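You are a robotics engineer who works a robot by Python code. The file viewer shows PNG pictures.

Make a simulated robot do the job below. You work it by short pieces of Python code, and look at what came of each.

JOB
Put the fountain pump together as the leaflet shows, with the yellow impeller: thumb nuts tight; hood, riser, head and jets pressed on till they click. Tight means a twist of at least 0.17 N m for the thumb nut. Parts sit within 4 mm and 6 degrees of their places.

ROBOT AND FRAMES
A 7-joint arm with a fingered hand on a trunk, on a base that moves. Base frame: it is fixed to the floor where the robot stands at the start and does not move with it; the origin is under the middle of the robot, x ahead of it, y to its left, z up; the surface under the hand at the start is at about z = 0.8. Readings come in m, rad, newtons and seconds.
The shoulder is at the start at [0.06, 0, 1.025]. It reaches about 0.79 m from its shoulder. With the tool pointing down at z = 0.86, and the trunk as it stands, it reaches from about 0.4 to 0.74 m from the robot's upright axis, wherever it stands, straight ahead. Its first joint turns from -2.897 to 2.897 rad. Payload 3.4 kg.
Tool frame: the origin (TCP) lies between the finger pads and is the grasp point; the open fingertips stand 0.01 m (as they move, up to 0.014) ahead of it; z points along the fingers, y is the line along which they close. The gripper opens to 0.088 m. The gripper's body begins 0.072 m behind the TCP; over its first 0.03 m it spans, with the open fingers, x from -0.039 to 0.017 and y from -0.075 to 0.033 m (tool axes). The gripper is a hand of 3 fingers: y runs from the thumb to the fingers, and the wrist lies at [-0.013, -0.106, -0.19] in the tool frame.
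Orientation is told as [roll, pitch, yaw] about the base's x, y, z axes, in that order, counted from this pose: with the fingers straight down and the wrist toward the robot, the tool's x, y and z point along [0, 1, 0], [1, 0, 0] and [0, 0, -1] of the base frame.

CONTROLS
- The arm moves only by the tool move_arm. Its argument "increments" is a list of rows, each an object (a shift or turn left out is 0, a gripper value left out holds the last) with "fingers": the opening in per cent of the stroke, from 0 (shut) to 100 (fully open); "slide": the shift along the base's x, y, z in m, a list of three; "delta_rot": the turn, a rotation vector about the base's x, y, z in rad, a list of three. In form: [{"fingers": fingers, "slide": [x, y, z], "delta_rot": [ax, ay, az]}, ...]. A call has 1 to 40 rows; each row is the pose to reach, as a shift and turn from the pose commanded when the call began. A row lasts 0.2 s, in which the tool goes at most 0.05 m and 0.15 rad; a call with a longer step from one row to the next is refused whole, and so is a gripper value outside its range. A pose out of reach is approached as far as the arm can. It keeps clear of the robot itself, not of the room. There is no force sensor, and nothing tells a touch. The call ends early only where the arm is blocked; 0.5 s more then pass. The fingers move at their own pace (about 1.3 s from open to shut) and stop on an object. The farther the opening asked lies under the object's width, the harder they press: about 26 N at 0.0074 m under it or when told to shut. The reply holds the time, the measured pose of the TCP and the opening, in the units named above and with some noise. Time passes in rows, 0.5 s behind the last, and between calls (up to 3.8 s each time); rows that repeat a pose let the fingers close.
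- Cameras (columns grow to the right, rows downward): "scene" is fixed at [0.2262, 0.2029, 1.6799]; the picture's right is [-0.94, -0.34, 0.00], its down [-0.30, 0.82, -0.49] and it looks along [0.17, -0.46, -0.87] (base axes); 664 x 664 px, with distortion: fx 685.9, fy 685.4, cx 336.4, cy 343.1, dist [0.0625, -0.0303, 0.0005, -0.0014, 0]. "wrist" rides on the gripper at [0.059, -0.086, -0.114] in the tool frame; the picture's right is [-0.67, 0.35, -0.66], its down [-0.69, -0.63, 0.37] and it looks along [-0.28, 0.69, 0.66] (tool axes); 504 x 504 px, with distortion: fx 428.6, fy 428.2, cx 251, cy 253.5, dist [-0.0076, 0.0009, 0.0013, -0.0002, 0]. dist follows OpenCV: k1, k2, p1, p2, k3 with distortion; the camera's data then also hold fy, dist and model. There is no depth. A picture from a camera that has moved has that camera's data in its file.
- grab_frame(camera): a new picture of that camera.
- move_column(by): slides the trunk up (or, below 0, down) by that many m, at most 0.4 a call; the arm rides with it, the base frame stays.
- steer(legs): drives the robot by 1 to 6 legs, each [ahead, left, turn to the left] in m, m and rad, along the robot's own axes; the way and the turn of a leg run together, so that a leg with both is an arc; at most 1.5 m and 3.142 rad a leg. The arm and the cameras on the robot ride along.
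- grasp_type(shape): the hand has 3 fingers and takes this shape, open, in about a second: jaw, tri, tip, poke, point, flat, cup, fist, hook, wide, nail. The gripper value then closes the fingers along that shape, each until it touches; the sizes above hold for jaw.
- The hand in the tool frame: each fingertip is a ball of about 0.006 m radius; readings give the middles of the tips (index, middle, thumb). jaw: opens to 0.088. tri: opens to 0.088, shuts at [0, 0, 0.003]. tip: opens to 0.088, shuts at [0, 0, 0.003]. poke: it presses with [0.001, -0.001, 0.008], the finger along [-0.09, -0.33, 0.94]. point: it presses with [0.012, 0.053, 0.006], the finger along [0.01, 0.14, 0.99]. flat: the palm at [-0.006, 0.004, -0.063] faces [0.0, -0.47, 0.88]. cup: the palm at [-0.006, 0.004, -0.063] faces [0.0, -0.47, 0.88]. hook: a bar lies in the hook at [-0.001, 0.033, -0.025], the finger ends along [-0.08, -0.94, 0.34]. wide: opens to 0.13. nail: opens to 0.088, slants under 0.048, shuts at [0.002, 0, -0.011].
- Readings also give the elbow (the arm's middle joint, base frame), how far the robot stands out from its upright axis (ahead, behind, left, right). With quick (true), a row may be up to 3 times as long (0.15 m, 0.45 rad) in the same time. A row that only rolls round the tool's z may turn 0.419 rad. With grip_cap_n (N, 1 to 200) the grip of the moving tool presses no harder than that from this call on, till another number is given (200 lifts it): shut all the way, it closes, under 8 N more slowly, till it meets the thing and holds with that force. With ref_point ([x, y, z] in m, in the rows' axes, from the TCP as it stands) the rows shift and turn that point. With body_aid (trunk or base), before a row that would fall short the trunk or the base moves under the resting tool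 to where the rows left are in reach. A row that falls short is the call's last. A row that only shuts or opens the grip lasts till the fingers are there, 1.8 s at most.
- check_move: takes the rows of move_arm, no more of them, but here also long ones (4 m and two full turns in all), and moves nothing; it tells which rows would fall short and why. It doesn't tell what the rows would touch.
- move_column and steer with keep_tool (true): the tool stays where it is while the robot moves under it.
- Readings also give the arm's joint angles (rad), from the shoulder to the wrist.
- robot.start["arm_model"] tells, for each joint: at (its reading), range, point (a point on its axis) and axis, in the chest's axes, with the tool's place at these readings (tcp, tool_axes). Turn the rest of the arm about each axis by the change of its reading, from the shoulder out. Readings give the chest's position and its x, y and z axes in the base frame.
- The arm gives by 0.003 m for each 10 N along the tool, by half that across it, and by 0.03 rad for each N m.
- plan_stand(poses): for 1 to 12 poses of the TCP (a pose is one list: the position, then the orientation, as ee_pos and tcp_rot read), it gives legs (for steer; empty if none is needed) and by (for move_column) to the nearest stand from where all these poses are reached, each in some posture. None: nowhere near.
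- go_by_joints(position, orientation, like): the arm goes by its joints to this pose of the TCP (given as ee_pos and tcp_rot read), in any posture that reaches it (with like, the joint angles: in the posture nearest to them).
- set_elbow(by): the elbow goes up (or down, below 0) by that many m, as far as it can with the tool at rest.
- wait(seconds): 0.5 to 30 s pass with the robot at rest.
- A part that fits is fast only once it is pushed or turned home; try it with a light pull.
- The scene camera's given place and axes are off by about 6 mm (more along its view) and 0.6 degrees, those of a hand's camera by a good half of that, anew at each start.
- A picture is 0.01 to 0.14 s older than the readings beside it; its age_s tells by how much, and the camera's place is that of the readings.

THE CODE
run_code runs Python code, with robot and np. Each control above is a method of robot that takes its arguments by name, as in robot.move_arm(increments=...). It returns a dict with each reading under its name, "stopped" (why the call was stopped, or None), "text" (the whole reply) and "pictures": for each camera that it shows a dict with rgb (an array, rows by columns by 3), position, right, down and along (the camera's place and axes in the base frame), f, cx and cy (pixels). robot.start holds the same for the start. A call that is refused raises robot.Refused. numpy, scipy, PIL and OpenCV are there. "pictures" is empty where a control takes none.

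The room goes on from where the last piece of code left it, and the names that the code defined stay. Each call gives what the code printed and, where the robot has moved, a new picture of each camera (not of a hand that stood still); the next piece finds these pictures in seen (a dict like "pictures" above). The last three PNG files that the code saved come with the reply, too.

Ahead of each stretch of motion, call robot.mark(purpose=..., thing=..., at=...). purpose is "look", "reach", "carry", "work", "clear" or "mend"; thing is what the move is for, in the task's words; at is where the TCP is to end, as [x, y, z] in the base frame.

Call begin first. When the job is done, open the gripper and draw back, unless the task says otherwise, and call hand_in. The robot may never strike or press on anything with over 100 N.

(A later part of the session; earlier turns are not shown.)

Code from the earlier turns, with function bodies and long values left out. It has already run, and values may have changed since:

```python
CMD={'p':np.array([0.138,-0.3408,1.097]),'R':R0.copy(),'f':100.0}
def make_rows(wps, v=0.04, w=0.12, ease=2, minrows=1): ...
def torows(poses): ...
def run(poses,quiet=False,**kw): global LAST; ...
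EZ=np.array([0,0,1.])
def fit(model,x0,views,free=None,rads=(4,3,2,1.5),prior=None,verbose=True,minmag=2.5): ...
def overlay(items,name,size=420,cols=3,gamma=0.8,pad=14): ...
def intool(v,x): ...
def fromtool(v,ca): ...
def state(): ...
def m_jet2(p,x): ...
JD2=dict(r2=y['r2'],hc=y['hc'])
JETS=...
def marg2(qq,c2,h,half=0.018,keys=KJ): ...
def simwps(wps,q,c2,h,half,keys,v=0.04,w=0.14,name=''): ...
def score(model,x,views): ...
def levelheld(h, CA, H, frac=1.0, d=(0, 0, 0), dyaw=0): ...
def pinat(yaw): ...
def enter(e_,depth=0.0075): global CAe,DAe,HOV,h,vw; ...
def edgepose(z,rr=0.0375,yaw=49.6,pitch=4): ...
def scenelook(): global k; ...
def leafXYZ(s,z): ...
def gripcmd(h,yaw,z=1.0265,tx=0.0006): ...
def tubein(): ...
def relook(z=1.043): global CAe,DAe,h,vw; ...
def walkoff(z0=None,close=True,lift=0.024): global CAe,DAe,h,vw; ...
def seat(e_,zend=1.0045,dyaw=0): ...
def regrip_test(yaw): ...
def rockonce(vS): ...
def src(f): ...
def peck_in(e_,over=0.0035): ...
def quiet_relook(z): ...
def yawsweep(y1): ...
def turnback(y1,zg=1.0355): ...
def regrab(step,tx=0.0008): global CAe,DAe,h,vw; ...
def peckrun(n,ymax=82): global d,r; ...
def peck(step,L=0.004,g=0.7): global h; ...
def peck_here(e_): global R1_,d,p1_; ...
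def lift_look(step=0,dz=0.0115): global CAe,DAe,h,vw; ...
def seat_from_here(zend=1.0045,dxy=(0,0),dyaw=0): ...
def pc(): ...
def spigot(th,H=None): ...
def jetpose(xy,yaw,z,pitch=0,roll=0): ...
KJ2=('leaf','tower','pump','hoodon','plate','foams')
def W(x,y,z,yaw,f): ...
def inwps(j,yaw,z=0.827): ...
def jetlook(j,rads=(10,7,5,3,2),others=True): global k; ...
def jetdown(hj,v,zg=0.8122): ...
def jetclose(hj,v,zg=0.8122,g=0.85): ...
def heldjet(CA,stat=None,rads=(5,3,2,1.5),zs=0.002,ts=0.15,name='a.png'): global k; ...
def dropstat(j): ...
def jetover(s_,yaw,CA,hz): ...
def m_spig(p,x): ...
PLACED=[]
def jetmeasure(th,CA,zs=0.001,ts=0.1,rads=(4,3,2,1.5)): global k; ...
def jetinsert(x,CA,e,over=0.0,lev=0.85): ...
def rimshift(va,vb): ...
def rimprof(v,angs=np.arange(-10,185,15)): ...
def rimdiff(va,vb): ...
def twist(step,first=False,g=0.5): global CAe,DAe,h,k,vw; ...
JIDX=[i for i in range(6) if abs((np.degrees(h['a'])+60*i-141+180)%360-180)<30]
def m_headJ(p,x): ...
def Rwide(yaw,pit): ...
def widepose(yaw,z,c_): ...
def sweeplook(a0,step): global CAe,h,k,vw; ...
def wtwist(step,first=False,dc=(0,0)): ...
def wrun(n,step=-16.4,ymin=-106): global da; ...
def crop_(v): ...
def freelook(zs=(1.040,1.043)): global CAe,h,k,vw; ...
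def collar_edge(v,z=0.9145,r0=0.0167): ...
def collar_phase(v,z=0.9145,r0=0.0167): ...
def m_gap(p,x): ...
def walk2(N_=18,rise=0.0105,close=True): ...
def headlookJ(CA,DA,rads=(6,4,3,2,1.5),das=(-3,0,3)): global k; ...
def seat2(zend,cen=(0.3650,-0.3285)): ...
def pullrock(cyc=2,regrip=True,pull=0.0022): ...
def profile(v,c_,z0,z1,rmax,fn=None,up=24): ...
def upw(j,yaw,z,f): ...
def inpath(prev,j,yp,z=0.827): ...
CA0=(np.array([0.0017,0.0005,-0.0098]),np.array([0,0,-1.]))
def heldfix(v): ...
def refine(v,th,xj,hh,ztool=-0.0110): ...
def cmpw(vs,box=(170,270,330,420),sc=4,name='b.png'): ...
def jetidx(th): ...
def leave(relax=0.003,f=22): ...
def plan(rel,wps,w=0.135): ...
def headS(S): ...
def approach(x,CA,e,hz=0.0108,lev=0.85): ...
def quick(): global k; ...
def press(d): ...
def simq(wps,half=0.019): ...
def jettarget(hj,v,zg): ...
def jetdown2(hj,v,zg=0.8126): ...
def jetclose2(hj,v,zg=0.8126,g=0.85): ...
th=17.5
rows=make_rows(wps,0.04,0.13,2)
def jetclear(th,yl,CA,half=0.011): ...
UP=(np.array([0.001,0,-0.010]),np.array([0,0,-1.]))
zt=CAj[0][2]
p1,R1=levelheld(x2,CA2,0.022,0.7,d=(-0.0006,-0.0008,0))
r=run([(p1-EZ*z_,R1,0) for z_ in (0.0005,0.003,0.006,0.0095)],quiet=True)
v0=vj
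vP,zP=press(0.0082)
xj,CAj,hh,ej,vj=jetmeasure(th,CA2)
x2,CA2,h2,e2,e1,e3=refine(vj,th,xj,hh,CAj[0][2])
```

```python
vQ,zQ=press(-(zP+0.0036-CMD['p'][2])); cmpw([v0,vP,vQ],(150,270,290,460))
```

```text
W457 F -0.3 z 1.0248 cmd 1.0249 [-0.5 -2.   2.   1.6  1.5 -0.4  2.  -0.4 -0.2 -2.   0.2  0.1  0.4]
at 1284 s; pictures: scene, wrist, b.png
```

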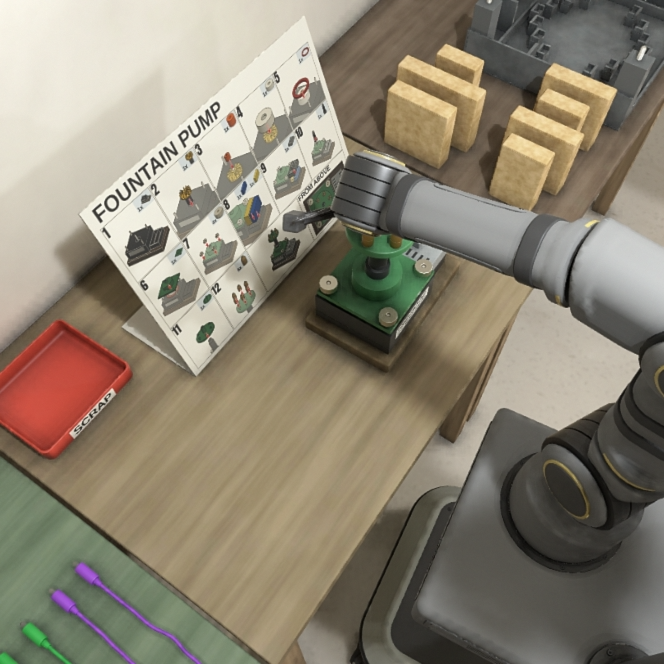

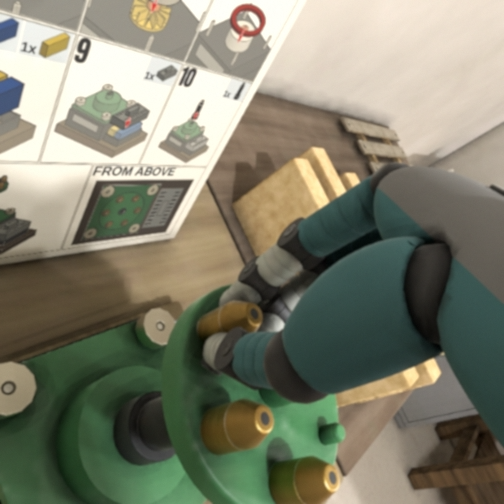

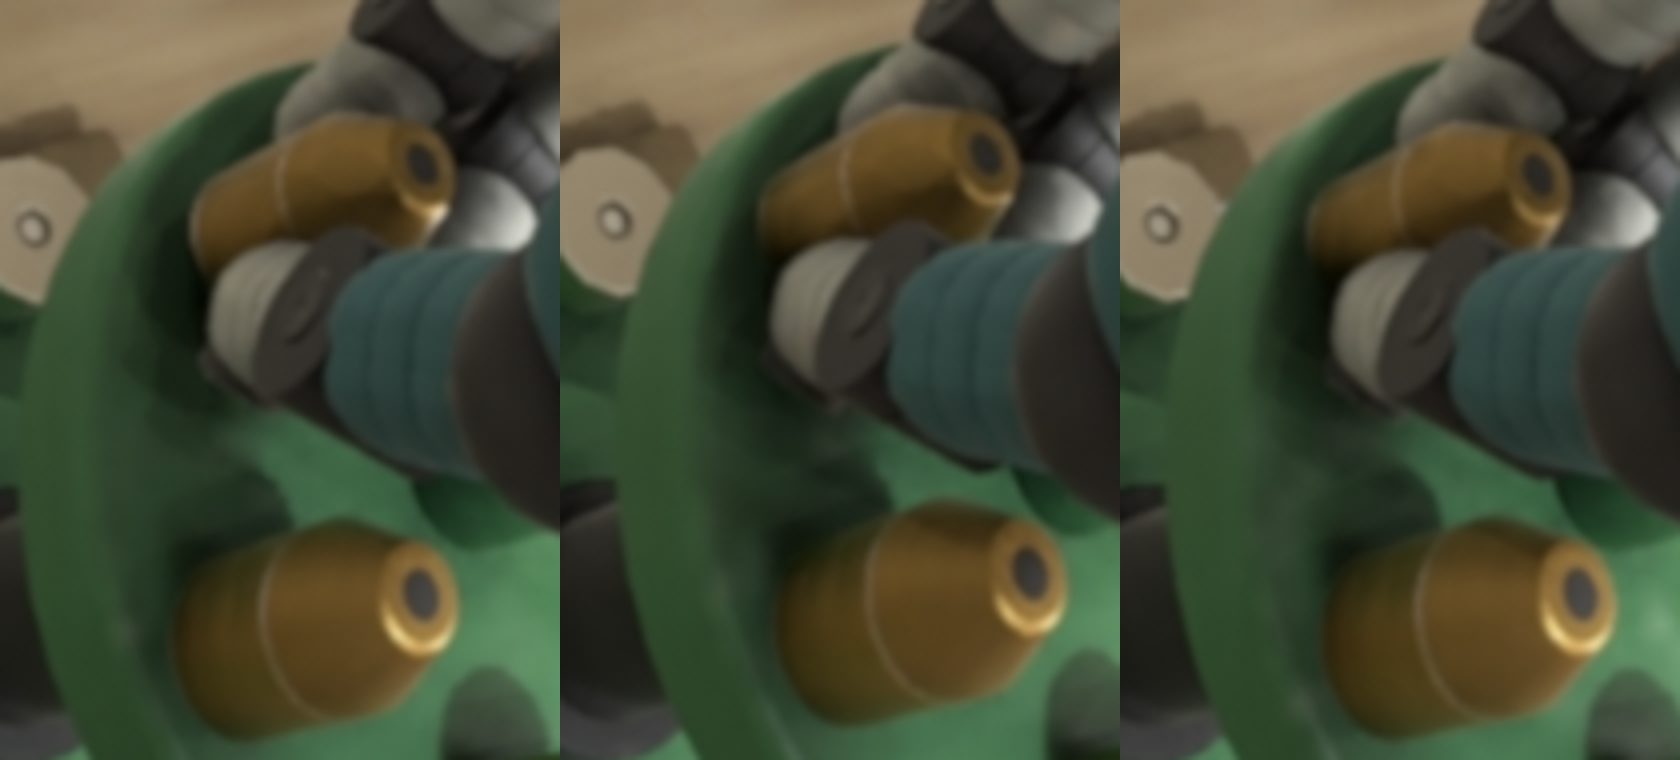

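```python
xj,CAj,hh,ej,vj=jetmeasure(th,CA2)
vP2,zP2=press(0.0078)
xj,CAj,hh,ej,vj=jetmeasure(th,CA2)
JIDX.append(jetidx(17.5)); PLACED.append(spigot(17.5)); print(JIDX)
print(jetclear(-162.5,-72.5,UP,0.011),jetclear(-162.5,-72.5,UP,0.016)); print(jetclear(-42.5,47.5,UP,0.011),jetclear(-42.5,47.5,UP,0.016))
```

```text
W458 leaf 0 edges 59 med 0.44 corr [-0.5 -0.7  0.7 -0.5  0.4 -0.4] sd [0.25 0.25 0.33] tool [ 0.3954 -0.3187  1.0243] tool-cmd mm [-0.2  1.1 -0.6] deg [ 0.01 -0.31  0.07]
head d mm [0.5 0.6 2.6] tilt [-1.1 -1.2] ang 0.5 | jet top in tool [  2.7   2.4 -11.1] tilt [ 0.9 -6.8] | bottom - spigot foot mm [-0.16  0.66  0.32] tips [[4.8, 10.7, 3.3], [-9.1, 3.3, 1.9], [-0.7, -10.5, 3.2]]
W459 F 12.7 z 1.0209 cmd 1.0171 [ 0.7 -2.  -1.4  2.   2.   1.3 -2.  -0.3 -0.3 -2.  -0.4  0.1 -2. ]
W460 leaf 0 edges 58 med 0.34 corr [-0.4 -0.1 -0.3  0.3  0.6 -0.3] sd [0.24 0.25 0.29] tool [ 0.3963 -0.319   1.0203] tool-cmd mm [0.7 0.8 3.2] deg [ 0.02 -0.67  0.14]
head d mm [2.6 0.7 1.7] tilt [ 1.3 -0.4] ang 0.1 | jet top in tool [  2.6   2.3 -11.2] tilt [0.2 0. ] | bottom - spigot foot mm [-0.17 -1.64 -1.35] tips [[5.2, 10.5, 3.6], [-8.2, 3.1, 0.5], [0.2, -9.4, 1.3]]
[2, 0, 5, 4]
{-102: (np.float64(2.7), 13), 138: (np.float64(9.0), 31), 78: (np.float64(40.5), 33), 18: (np.float64(49.8), 15), 'tube': (np.float64(16.9), 15)} {-102: (np.float64(1.1), 13), 138: (np.float64(7.6), 32), 78: (np.float64(39.0), 33), 18: (np.float64(50.9), 15), 'tube': (np.float64(19.0), 15)}
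{-102: (np.float64(9.0), 31), 138: (np.float64(49.8), 15), 78: (np.float64(34.0), 12), 18: (np.float64(2.7), 13), 'tube': (np.float64(16.9), 15)} {-102: (np.float64(7.6), 32), 138: (np.float64(50.9), 15), 78: (np.float64(33.7), 14), 18: (np.float64(1.1), 13), 'tube': (np.float64(19.0), 15)}
at 1285 s; pictures: scene, wrist, a.png
```

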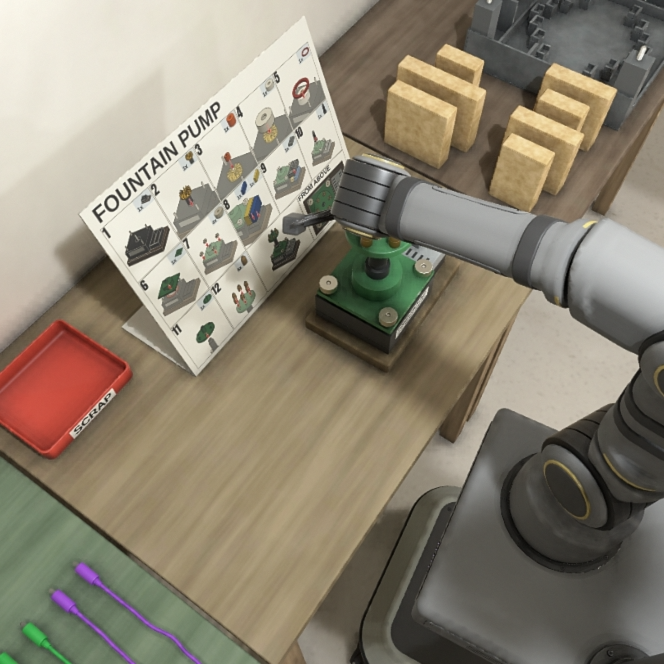

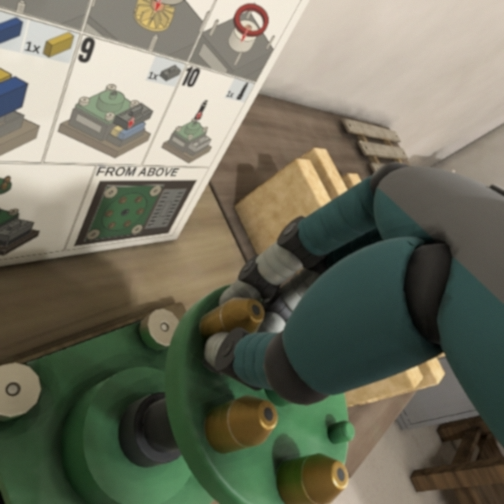

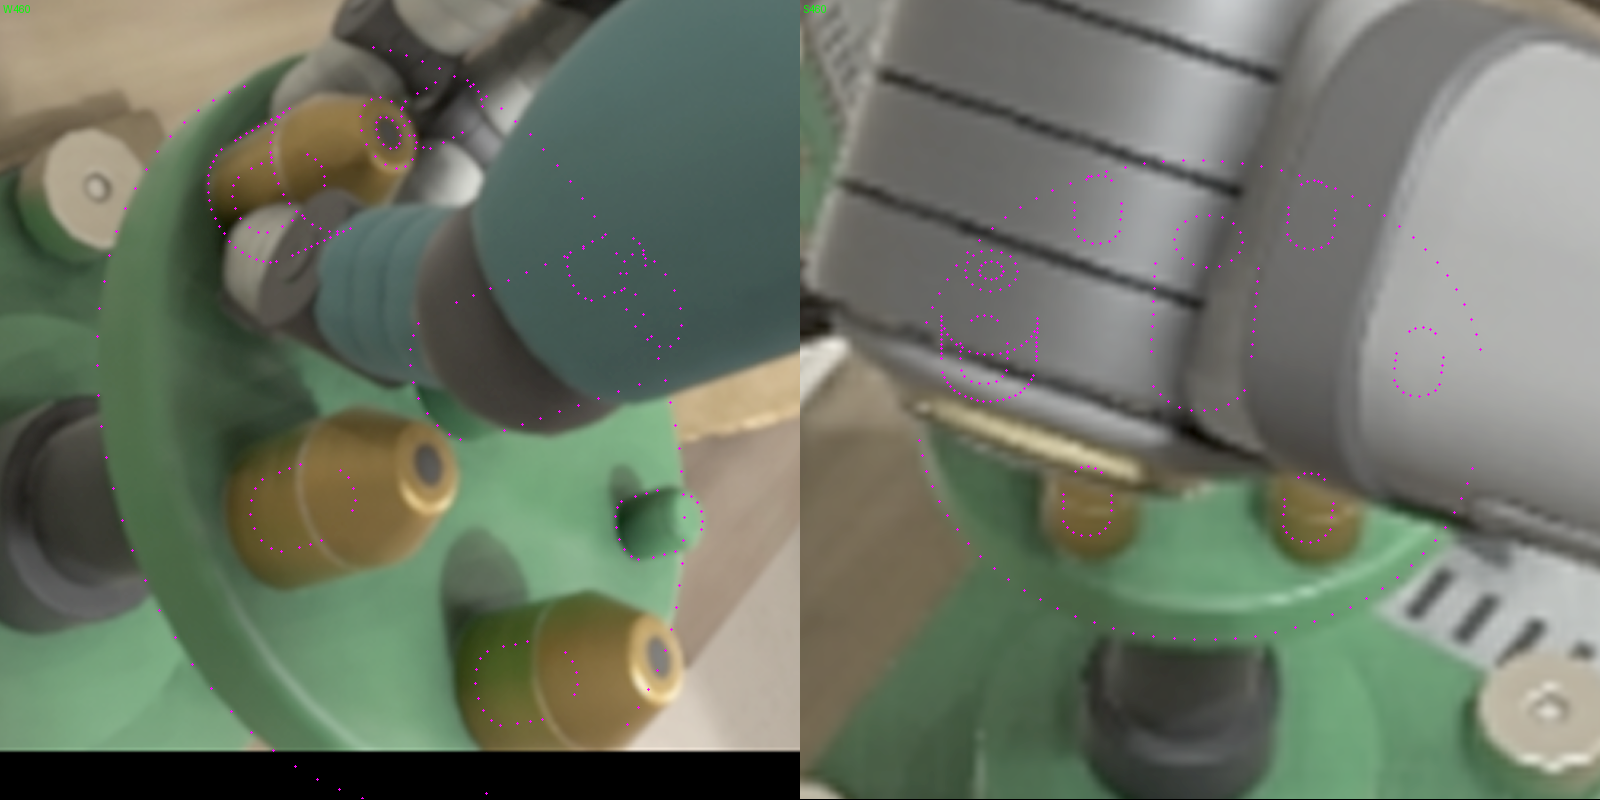

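```python
for yl_ in (-76,-80,-84,-88): print(yl_,{k_:v_ for k_,v_ in jetclear(-162.5,yl_,UP,0.016).items() if v_[0]<20})
rel=leave(relax=-(zP2+0.0006-CMD['p'][2])); rel[-1]=(rel[1][0]+EZ*0.010,rel[1][1],22); p0_=CMD['p']; x,y=JETS['JE']; yp=-28
wps=[(np.r_[p0_[:2],1.054],CMD['R'],24),W(0.388,-0.385,1.068,-58,29),W(0.368,-0.49,1.03,-40,29),W(x+0.001,y+0.006,0.95,yp-2,29)]+inwps('JE',yp)
rows,ok=plan(rel,wps)
if ok:
    robot.mark(purpose='clear',thing='jet',at=list(np.round(rel[-1][0],4))); r=run(rel,quiet=True)
    robot.mark(purpose='reach',thing='jet',at=[x,y,0.812]); r=run(rows)
    print(marg2(*state(),0.019,KJ2)); hj,vj=jetlook('JE'); hS2=headS('S'+vj[1:])
```

```text
-76 {-102: (np.float64(2.4), 13), 138: (np.float64(6.5), 31)}
-80 {-102: (np.float64(4.0), 13), 138: (np.float64(5.1), 31)}
-84 {-102: (np.float64(5.3), 14), 138: (np.float64(3.8), 31)}
-88 {-102: (np.float64(6.7), 14), 138: (np.float64(2.6), 31), 'tube': (np.float64(19.8), 33)}
every row is in reach 12
 13 {'arm': (83, 'foams', 13), 'body': (47, 'tower', 1), 'fing': (-6, 'tower', 1)} lim 0.61 q6 0.41 step 0.32 [ 1.12  0.67  0.2   1.61  0.64  0.41 -1.17]
t 1289.3 ee [0.3568, -0.5482, 0.8263] rot [  0.2   0.2 -27.8] w 0.0252 cmd [ 0.3565 -0.5475  0.827 ] stopped None q [1.175, 0.681, 0.258, 1.604, 0.564, 0.401, -1.114]
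{'arm': (80, 'foams'), 'body': (50, 'hoodon'), 'fing': (64, 'plate')}
W461 leaf 0 edges 0 med None corr [0. 0. 0. 0. 0. 0.] sd [0.7 0.7 0.7] tool [ 0.3573 -0.5494  0.8254] tool-cmd mm [ 0.8 -1.9 -1.6] deg [0.21 0.11 0.17]
{'x': (0.3572, 0.0), 'y': (-0.5456, 0.0)} n 72 med 0.23
jet in tool [ 3.3 -1.8  3.4]
head [ 0.3663 -0.3285  1.0399] [0.4 0.5] 0.3 [ 2.   2.   0.  -0.2  0.   0.1  0.  -0.1 -0.2  0.2 -0.3  0.  -0.2]
at 1289 s; pictures: scene, wrist, a.png, b.png
```

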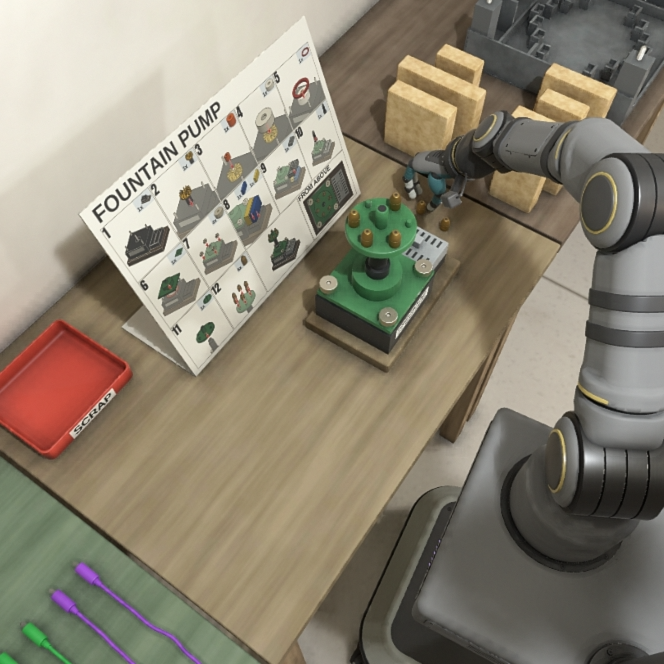

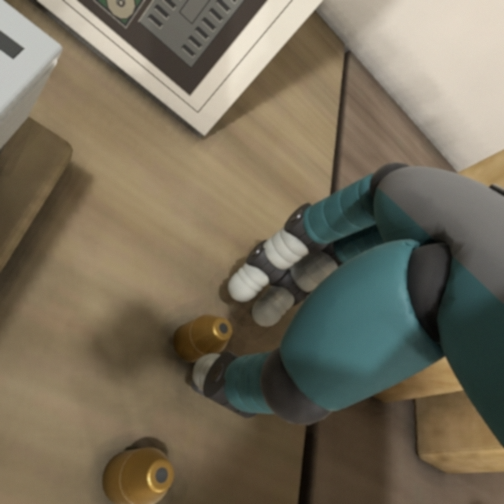

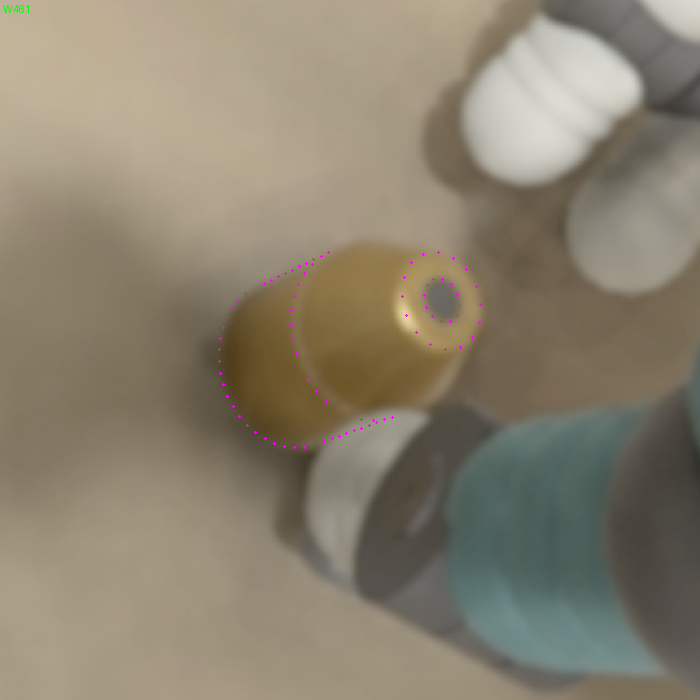

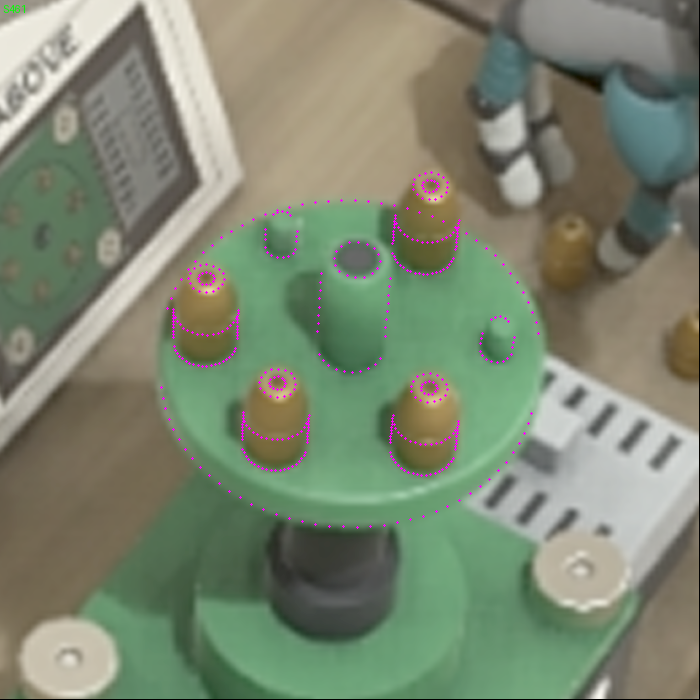

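```python
hS=hS2; r=jetdown2(hj,vj); hj,vj=jetlook('JE',rads=(5,3,2)); print(r['ee_pos'],CMD['p'],np.round(1000*jettarget(hj,vj,0.8126),1))
```

```text
W462 leaf 0 edges 0 med None corr [0. 0. 0. 0. 0. 0.] sd [0.7 0.7 0.7] tool [ 0.3554 -0.5452  0.8135] tool-cmd mm [-0.3  0.  -0.7] deg [0.26 0.05 0.18]
{'x': (0.3571, 0.0), 'y': (-0.5452, 0.0)} n 78 med 0.27
jet in tool [ 0.9  1.5 -8.5]
[0.354, -0.5433, 0.8132] [ 0.3556 -0.5452  0.8142] [ 0.9 -1.5 -0.9]
at 1290 s; pictures: scene, wrist, a.png
```

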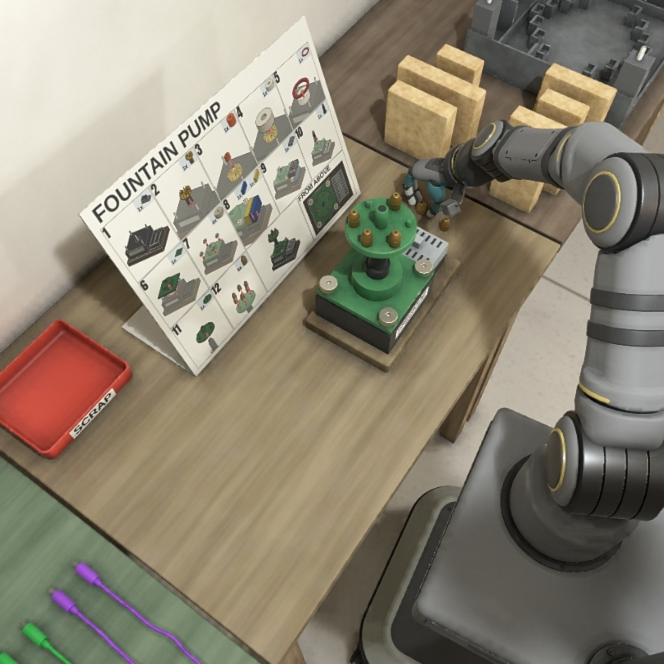

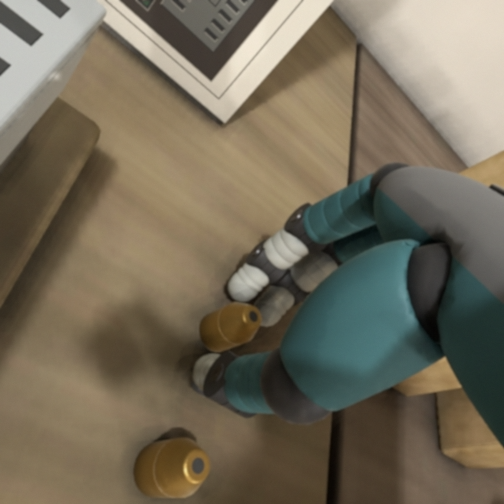

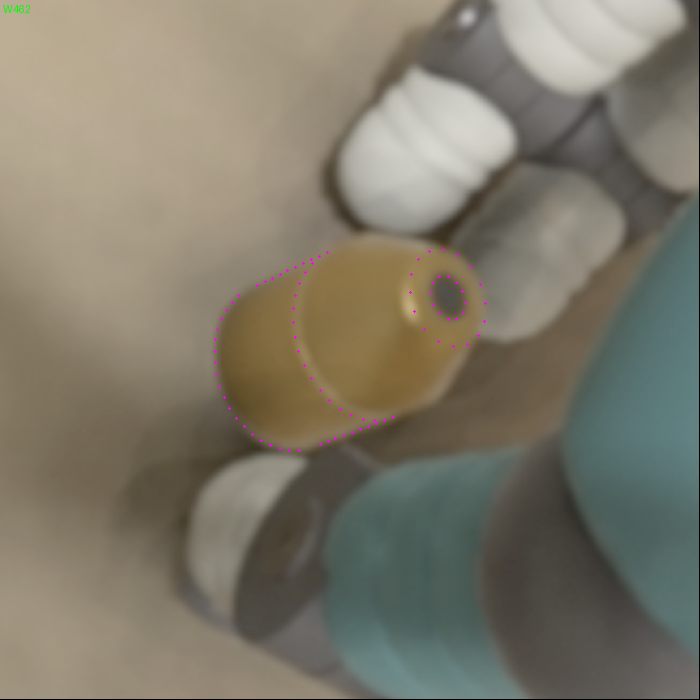

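```python
r=jetclose2(hj,vj,g=0.7)
xj,CAj,vj=heldjet(CA0,zs=0.001); CAj=heldfix(vj)
th=-162.5; yl=-82
print(jetclear(th,yl,CAj,0.011),jetclear(th,yl,CAj,0.016))
ph,Rh=jetover(spigot(th),yl,CAj,0.0115); p0_=CMD['p'].copy()
wps=[(p0_+EZ*0.05,CMD['R'],0),W(0.352,-0.52,0.95,-36,0),W(0.335,-0.43,1.04,-60,0),(ph+np.array([-0.002,-0.008,0.026]),Rh,0),(ph,Rh,0)]
simwps(wps[:-1],*state(),0.013,KJ2)
rows=make_rows(wps,0.04,0.13,2); print(len(rows)); print(np.round([r_[0] for r_ in rows],3)); print(robot.check_move(increments=torows(rows))['text'])
```

```text
corr [ 0.9 -1.5 -0.9]
[[0.0051, 0.0125, 0.0034], [-0.01, 0.0049, 0.0022], [-0.0009, -0.0102, 0.0019]] [0.3533, -0.5449, 0.8142]
{'x': (0.3571, 0.0001), 'y': (-0.5458, 0.0002), 'z': (0.8232, 0.0002), 'tx': (0.0341, 0.006), 'ty': (-0.0412, 0.0073)} n 48 med 0.28
held: top in tool [ 1.4  2.  -9.8] axis [-0.017  0.046 -0.999] bottom [ 1.8  1.  12.2]
held [ 2.2  3.5 -8.6] [ 0.049  0.077 -0.996] 33.6
{-102: (np.float64(8.9), 13), 138: (np.float64(5.1), 31), 78: (np.float64(37.5), 31), 18: (np.float64(51.6), 15), 'tube': (np.float64(18.2), 15)} {-102: (np.float64(7.8), 13), 138: (np.float64(3.5), 32), 78: (np.float64(36.0), 33), 18: (np.float64(53.4), 15), 'tube': (np.float64(20.7), 15)}
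 11 {'arm': (86, 'foams', 1), 'body': (54, 'hoodon', 1), 'fing': (17, 'tower', 10)} lim 0.51 q6 0.41 step 0.33 [ 0.67 -0.32  0.28  2.06 -0.55  0.96  1.17]
13
[[ 0.356 -0.546  0.826]
 [ 0.356 -0.546  0.852]
 [ 0.356 -0.543  0.891]
 [ 0.354 -0.531  0.927]
 [ 0.351 -0.514  0.961]
 [ 0.346 -0.491  0.992]
 [ 0.34  -0.463  1.019]
 [ 0.335 -0.434  1.038]
 [ 0.333 -0.405  1.049]
 [ 0.331 -0.374  1.057]
 [ 0.33  -0.35   1.061]
 [ 0.331 -0.34   1.048]
 [ 0.332 -0.338  1.035]]
every row is in reach
fingertips at the last pose, as now bent (base frame): [[0.337, -0.347, 1.032], [0.321, -0.342, 1.033], [0.328, -0.327, 1.032]]
at 1292 s; pictures: scene, wrist, a.png
```

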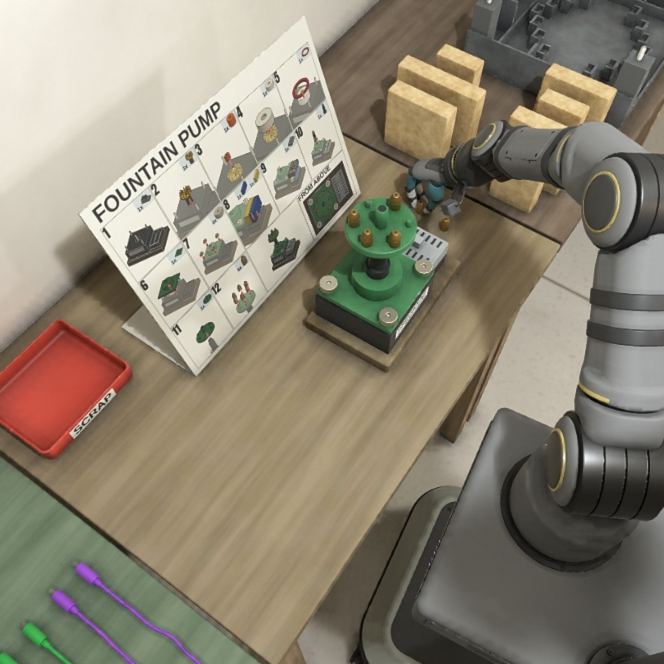

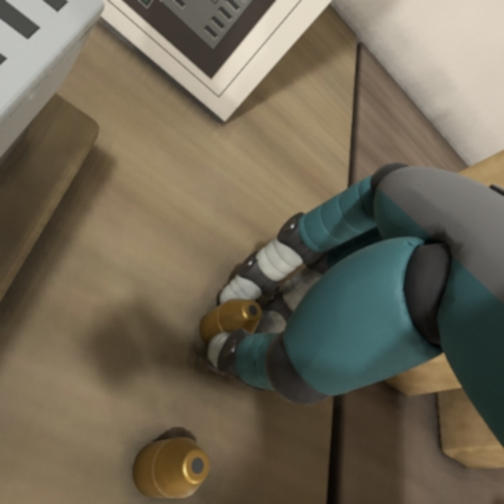

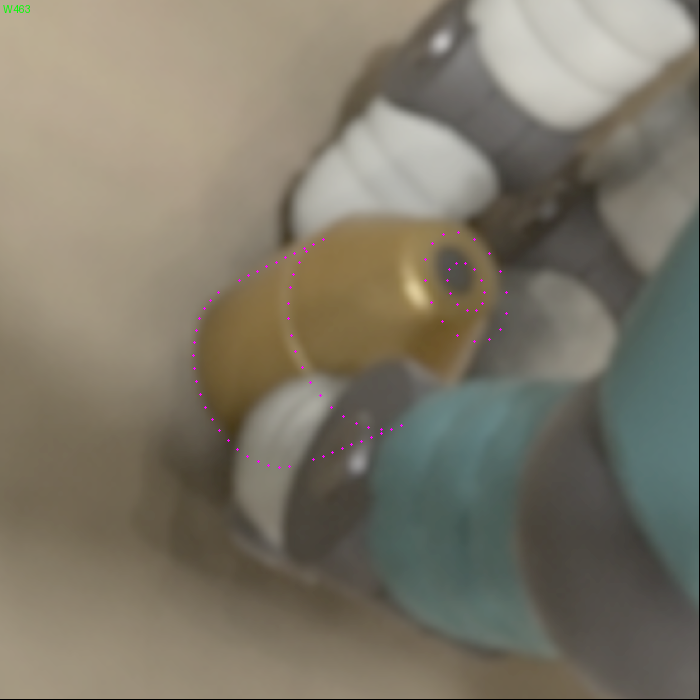

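```python
def bestjet(v,CA,dz=(0,),tl=(-0.08,0,0.08)):
    res=[]
    for dz_ in dz:
      for a_ in tl:
        for b_ in tl:
            ax=CA[1]+np.array([a_,b_,0]); ax/=np.linalg.norm(ax); c=CA[0]-0.012*CA[1]+0.012*ax+np.array([0,0,dz_])
            x_=fit(m_jet2,dict(JD2,**fromtool(v,(c,ax))),[v],free=['x','y','tx','ty'],rads=(4,3,2,1.5),minmag=1.0,verbose=False); res.append((score(m_jet2,x_,[v]),x_))
    res.sort(key=lambda a:-a[0])
    for s_,x_ in res[:4]: print(round(s_,1),np.round(1000*intool(v,x_)[0],1),np.round(intool(v,x_)[1],3))
    overlay([(v,m_jet2,res[0][1])],'a.png',size=700,pad=40,gamma=0.6); return res[0][1]
xb=bestjet(vj,CAj,dz=(0,-0.001,-0.002))
```

```text
35.0 [  3.4   1.6 -10.6] [ 0.068  0.05  -0.996]
35.0 [  3.4   1.6 -10.6] [ 0.068  0.05  -0.996]
34.0 [  3.3   1.7 -10.6] [ 0.068  0.051 -0.996]
33.9 [ 2.7  2.6 -9.5] [ 0.058  0.064 -0.996]
at 1292 s; pictures: a.png
```

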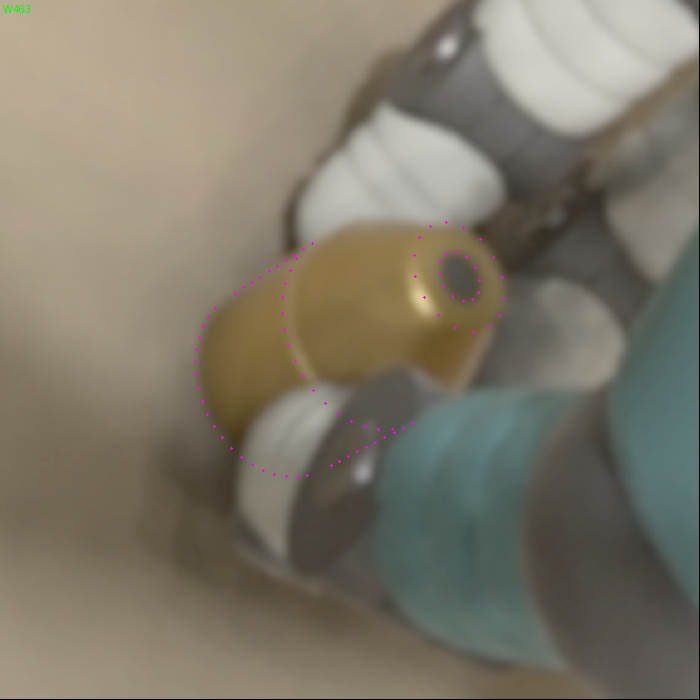

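```python
ax=np.array([0.058,0.064,-0.996]); CAj=(np.array([0.0027,0.0026,-0.0095]),ax/np.linalg.norm(ax)); yl=-78
print(jetclear(th,yl,CAj,0.016))
ph,Rh=jetover(spigot(th),yl,CAj,0.0120); p0_=CMD['p'].copy()
wps=[(p0_+EZ*0.05,CMD['R'],0),W(0.352,-0.52,0.95,-36,0),W(0.335,-0.43,1.04,-60,0),(ph+np.array([-0.002,-0.008,0.026]),Rh,0),(ph,Rh,0)]
rows=make_rows(wps,0.04,0.13,2)
robot.mark(purpose='carry',thing='jet',at=list(np.round(spigot(th)+EZ*0.011,4)))
r=run(rows); zt=CAj[0][2]; xj,CAj,hh,ej,vj=jetmeasure(th,CAj)
x2,CA2,h2,e2,e1,e3=refine(vj,th,xj,hh,zt)
```

```text
{-102: (np.float64(6.3), 13), 138: (np.float64(5.6), 32), 78: (np.float64(37.8), 33), 18: (np.float64(52.8), 15), 'tube': (np.float64(20.4), 15)}
t 1295.8 ee [0.3299, -0.3365, 1.0335] rot [  3.4  -3.5 -78. ] w 0.0069 cmd [ 0.332  -0.3386  1.0349] stopped None q [0.73, -0.347, 0.319, 2.157, -0.503, 0.841, 1.115]
W464 leaf 0 edges 26 med 0.45 corr [ 0.  -0.4  0.2 -0.3 -0.2 -0.2] sd [0.31 0.3  0.45] tool [ 0.3305 -0.3385  1.0342] tool-cmd mm [-1.4  0.1 -0.8] deg [0.04 0.02 0.15]
head d mm [1.7 0.6 2.1] tilt [ 1.2 -0.3] ang 0.1 | jet top in tool [ 3.2  1.7 -9.6] tilt [-0.6  0.2] | bottom - spigot foot mm [-0.44 -0.69  9.29] tips [[4.9, 10.9, 2.8], [-8.5, 5.4, 2.1], [1.5, -9.7, 1.5]]
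free e [-0.44 -0.69  9.29] jet tilt [-0.6  0.2] in tool [ 3.2  1.7 -9.6] head [1.7 0.6 2.1] [ 1.2 -0.3] 0.1 scores 28 16
fixed e [-0.9   1.21 11.65] jet tilt [-0.6  0.1] in tool [ 3.2  1.7 -9.5] head [ 1.7 -0.9  0. ] [0.6 0.2] 0.5 scores 28 16
scene e [-3.24  1.37 11.7 ]
at 1296 s; pictures: scene, wrist, a.png
```

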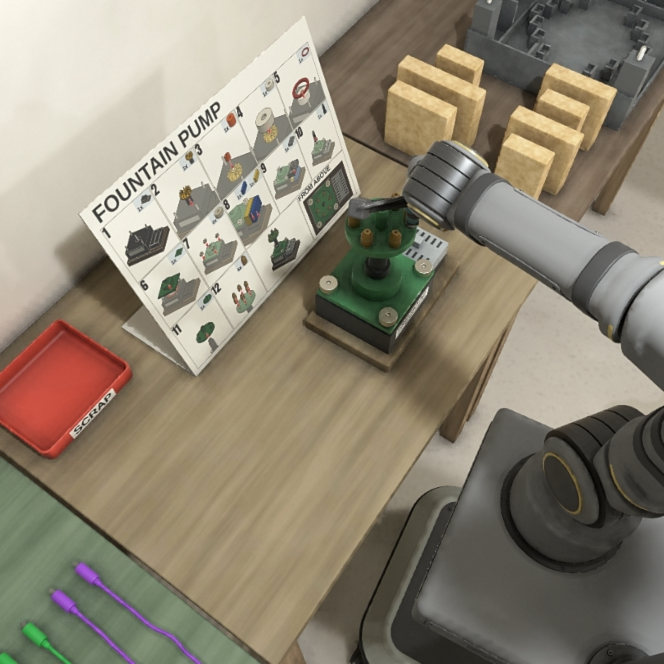

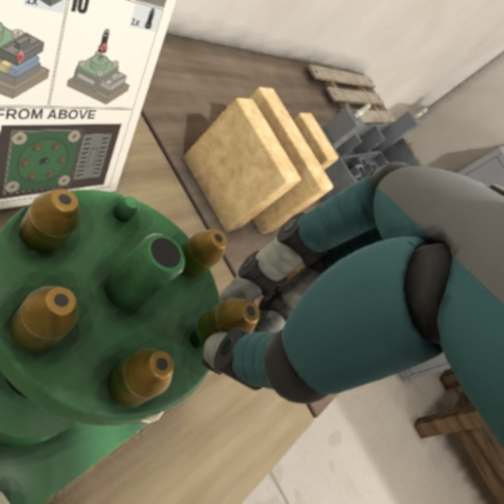

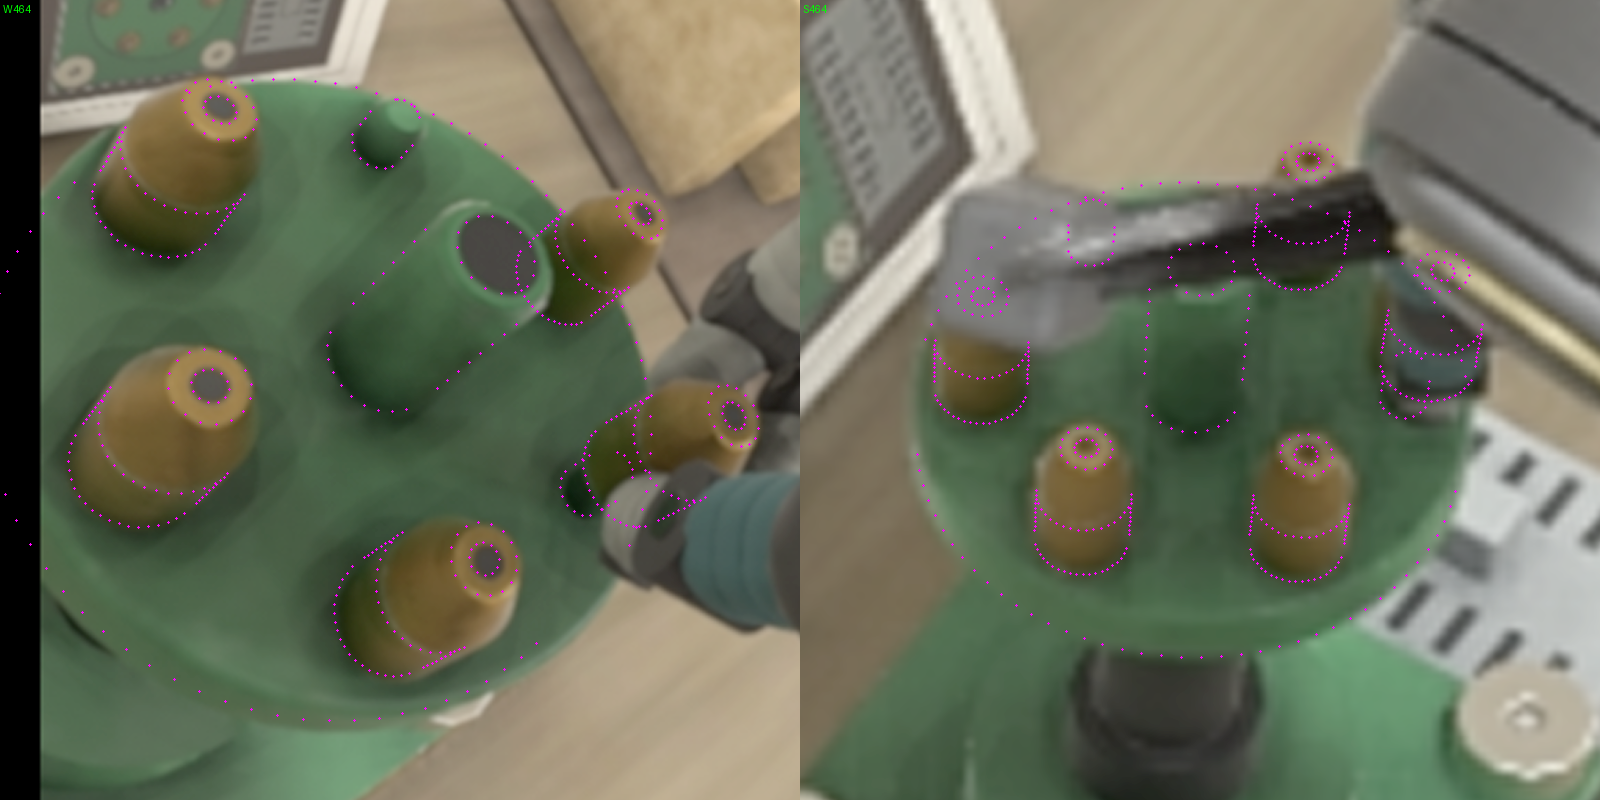

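```python
p1,R1=CMD['p']+np.array([0.0006,-0.0008,0]),CMD['R']
r=run([(p1-EZ*z_,R1,0) for z_ in (0.0005,0.003,0.006,0.0095)],quiet=True); print('F',round((r['ee_pos'][2]-CMD['p'][2])/0.0003,1),r['ee_pos'],CMD['p'])
xj,CAj,hh,ej,vj=jetmeasure(th,CA2); x2,CA2,h2,e2,e1,e3=refine(vj,th,xj,hh,zt); v0=vj
```

```text
F -1.4 [0.3309, -0.3373, 1.025] [ 0.3326 -0.3394  1.0254]
W465 leaf 0 edges 29 med 0.56 corr [ 0.4 -0.4  0.2 -0.2 -0.5 -0. ] sd [0.29 0.29 0.45] tool [ 0.3311 -0.3392  1.0247] tool-cmd mm [-1.4  0.1 -0.8] deg [ 0.09 -0.01  0.09]
head d mm [1.5 0.3 1.2] tilt [ 1.2 -0.3] ang -0.2 | jet top in tool [ 4.2  1.6 -9.6] tilt [1.2 3.4] | bottom - spigot foot mm [ 0.55 -2.27  0.92] tips [[6.1, 11.8, 3.5], [-10.7, 4.7, 2.3], [1.5, -9.7, 1.5]]
free e [ 0.55 -2.27  0.92] jet tilt [1.2 3.4] in tool [ 4.2  1.6 -9.6] head [1.5 0.3 1.2] [ 1.2 -0.3] -0.2 scores 29 15
fixed e [ 0.22 -0.74  2.19] jet tilt [1.2 3.3] in tool [ 4.1  1.7 -9.5] head [ 1.5 -0.8  0. ] [0.7 0.2] 0.3 scores 29 15
scene e [-2.35 -0.44  2.3 ]
at 1297 s; pictures: scene, wrist, a.png
```

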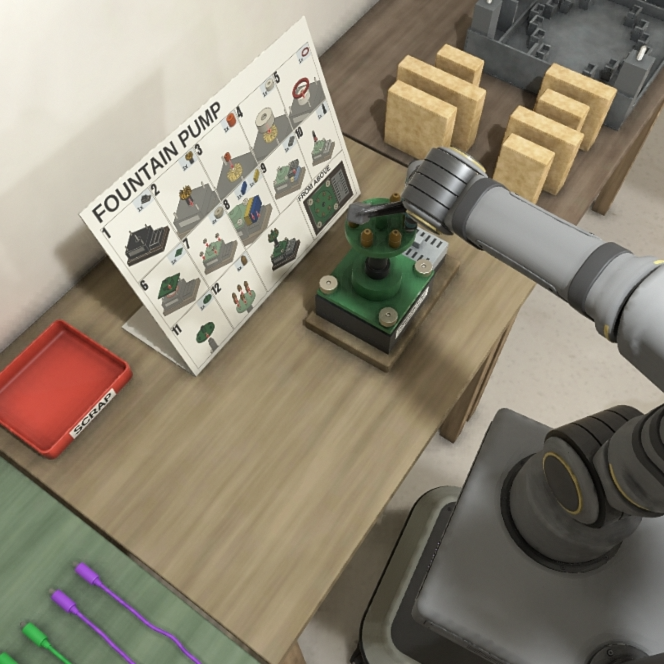

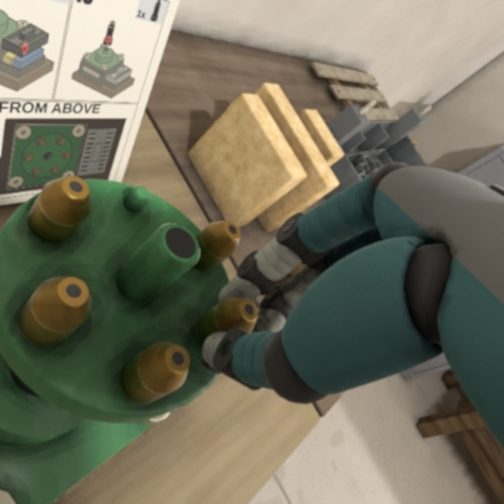

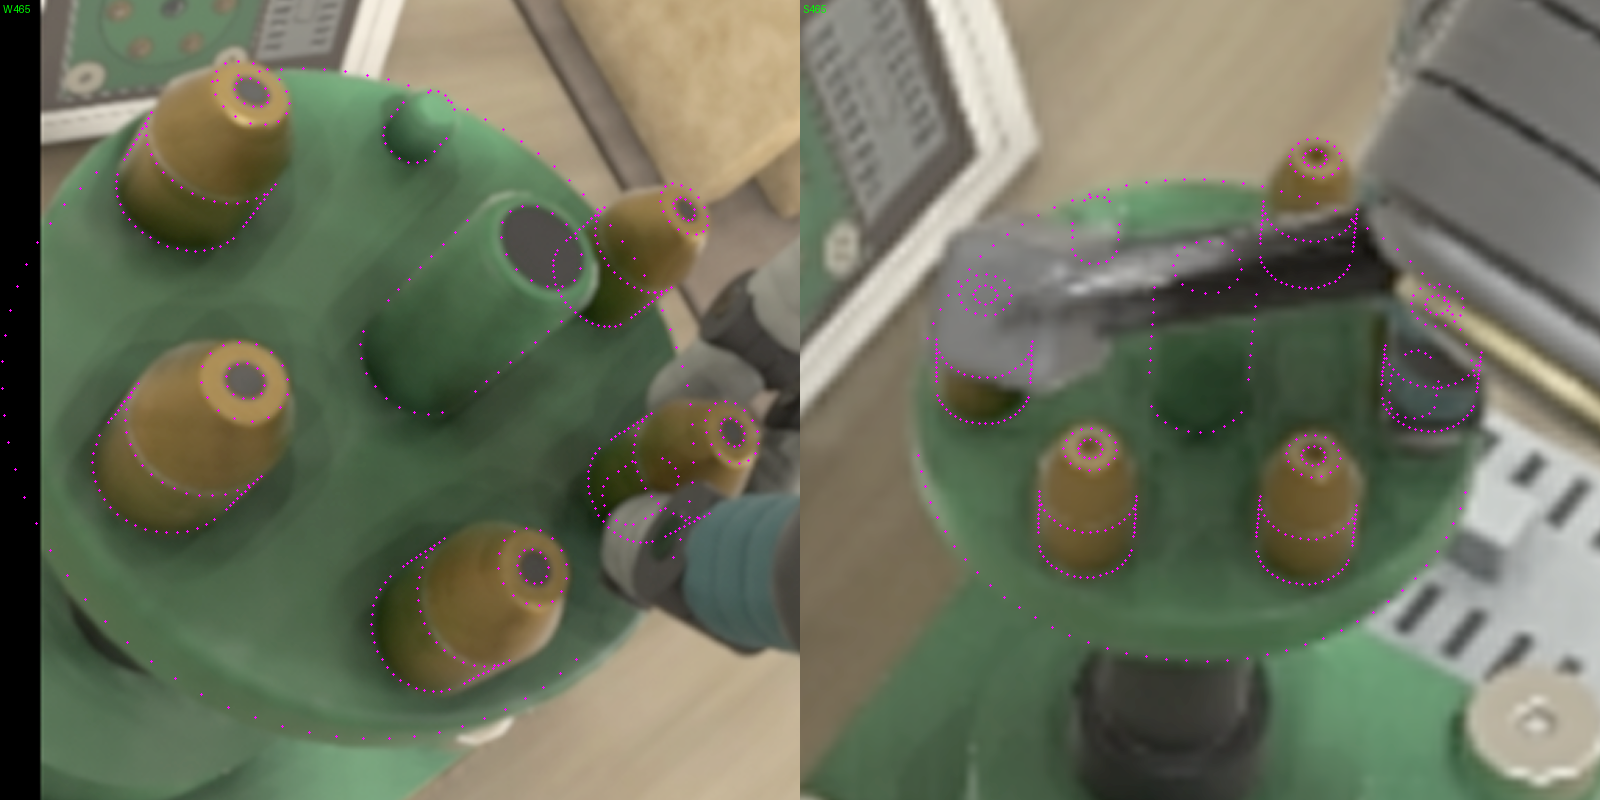

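```python
robot.mark(purpose='work',thing='jet',at=list(np.round(spigot(th)+EZ*0.011,4)))
vP,zP=press(0.0072)
xj,CAj,hh,ej,vj=jetmeasure(th,CA2)
vQ,zQ=press(-(zP+0.0032-CMD['p'][2])); xj,CAj,hh,ej,vj=jetmeasure(th,CA2); cmpw([v0,vP,vQ],(140,210,280,410))
```

```text
W466 F 4.6 z 1.0196 cmd 1.0182 [-2.   2.   2.   1.7  1.1  0.2 -2.  -0.2 -0.1 -2.   0.2  0.6  0.9]
W467 leaf 0 edges 33 med 0.46 corr [ 0.1 -1.1  0.4 -0.9 -0.4 -0.5] sd [0.29 0.28 0.44] tool [ 0.3305 -0.3394  1.0207] tool-cmd mm [-2.1 -0.   2.5] deg [-0.02  0.01  0.21]
head d mm [0.5 0.5 1.8] tilt [-0.1 -0.5] ang -0.4 | jet top in tool [  3.2   1.8 -11.4] tilt [-0.6  1.6] | bottom - spigot foot mm [-0.06 -2.47 -1.21] tips [[5.1, 10.8, 3.9], [-10.7, 4.7, 2.3], [0.1, -9.1, 1.9]]
W468 F -5.7 z 1.0211 cmd 1.0228 [-2.   2.   2.   1.8  0.9  0.4 -1.9 -0.1 -0.2 -2.   0.   0.5  0.8]
W469 leaf 0 edges 29 med 0.38 corr [ 0.2 -0.2  0.1  0.  -0.4 -0.1] sd [0.29 0.29 0.45] tool [ 0.3304 -0.3392  1.0216] tool-cmd mm [-2.2  0.1 -1.2] deg [0.13 0.07 0.14]
head d mm [0.5 0.3 1.6] tilt [-0.  -0.5] ang 0.1 | jet top in tool [  3.5   1.8 -10.6] tilt [-0.   1.6] | bottom - spigot foot mm [-0.06 -1.92 -0.93] tips [[5.2, 12.2, 3.1], [-9.8, 4.3, 1.9], [0.1, -8.9, 2.7]]
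at 1299 s; pictures: scene, wrist, a.png, b.png
```

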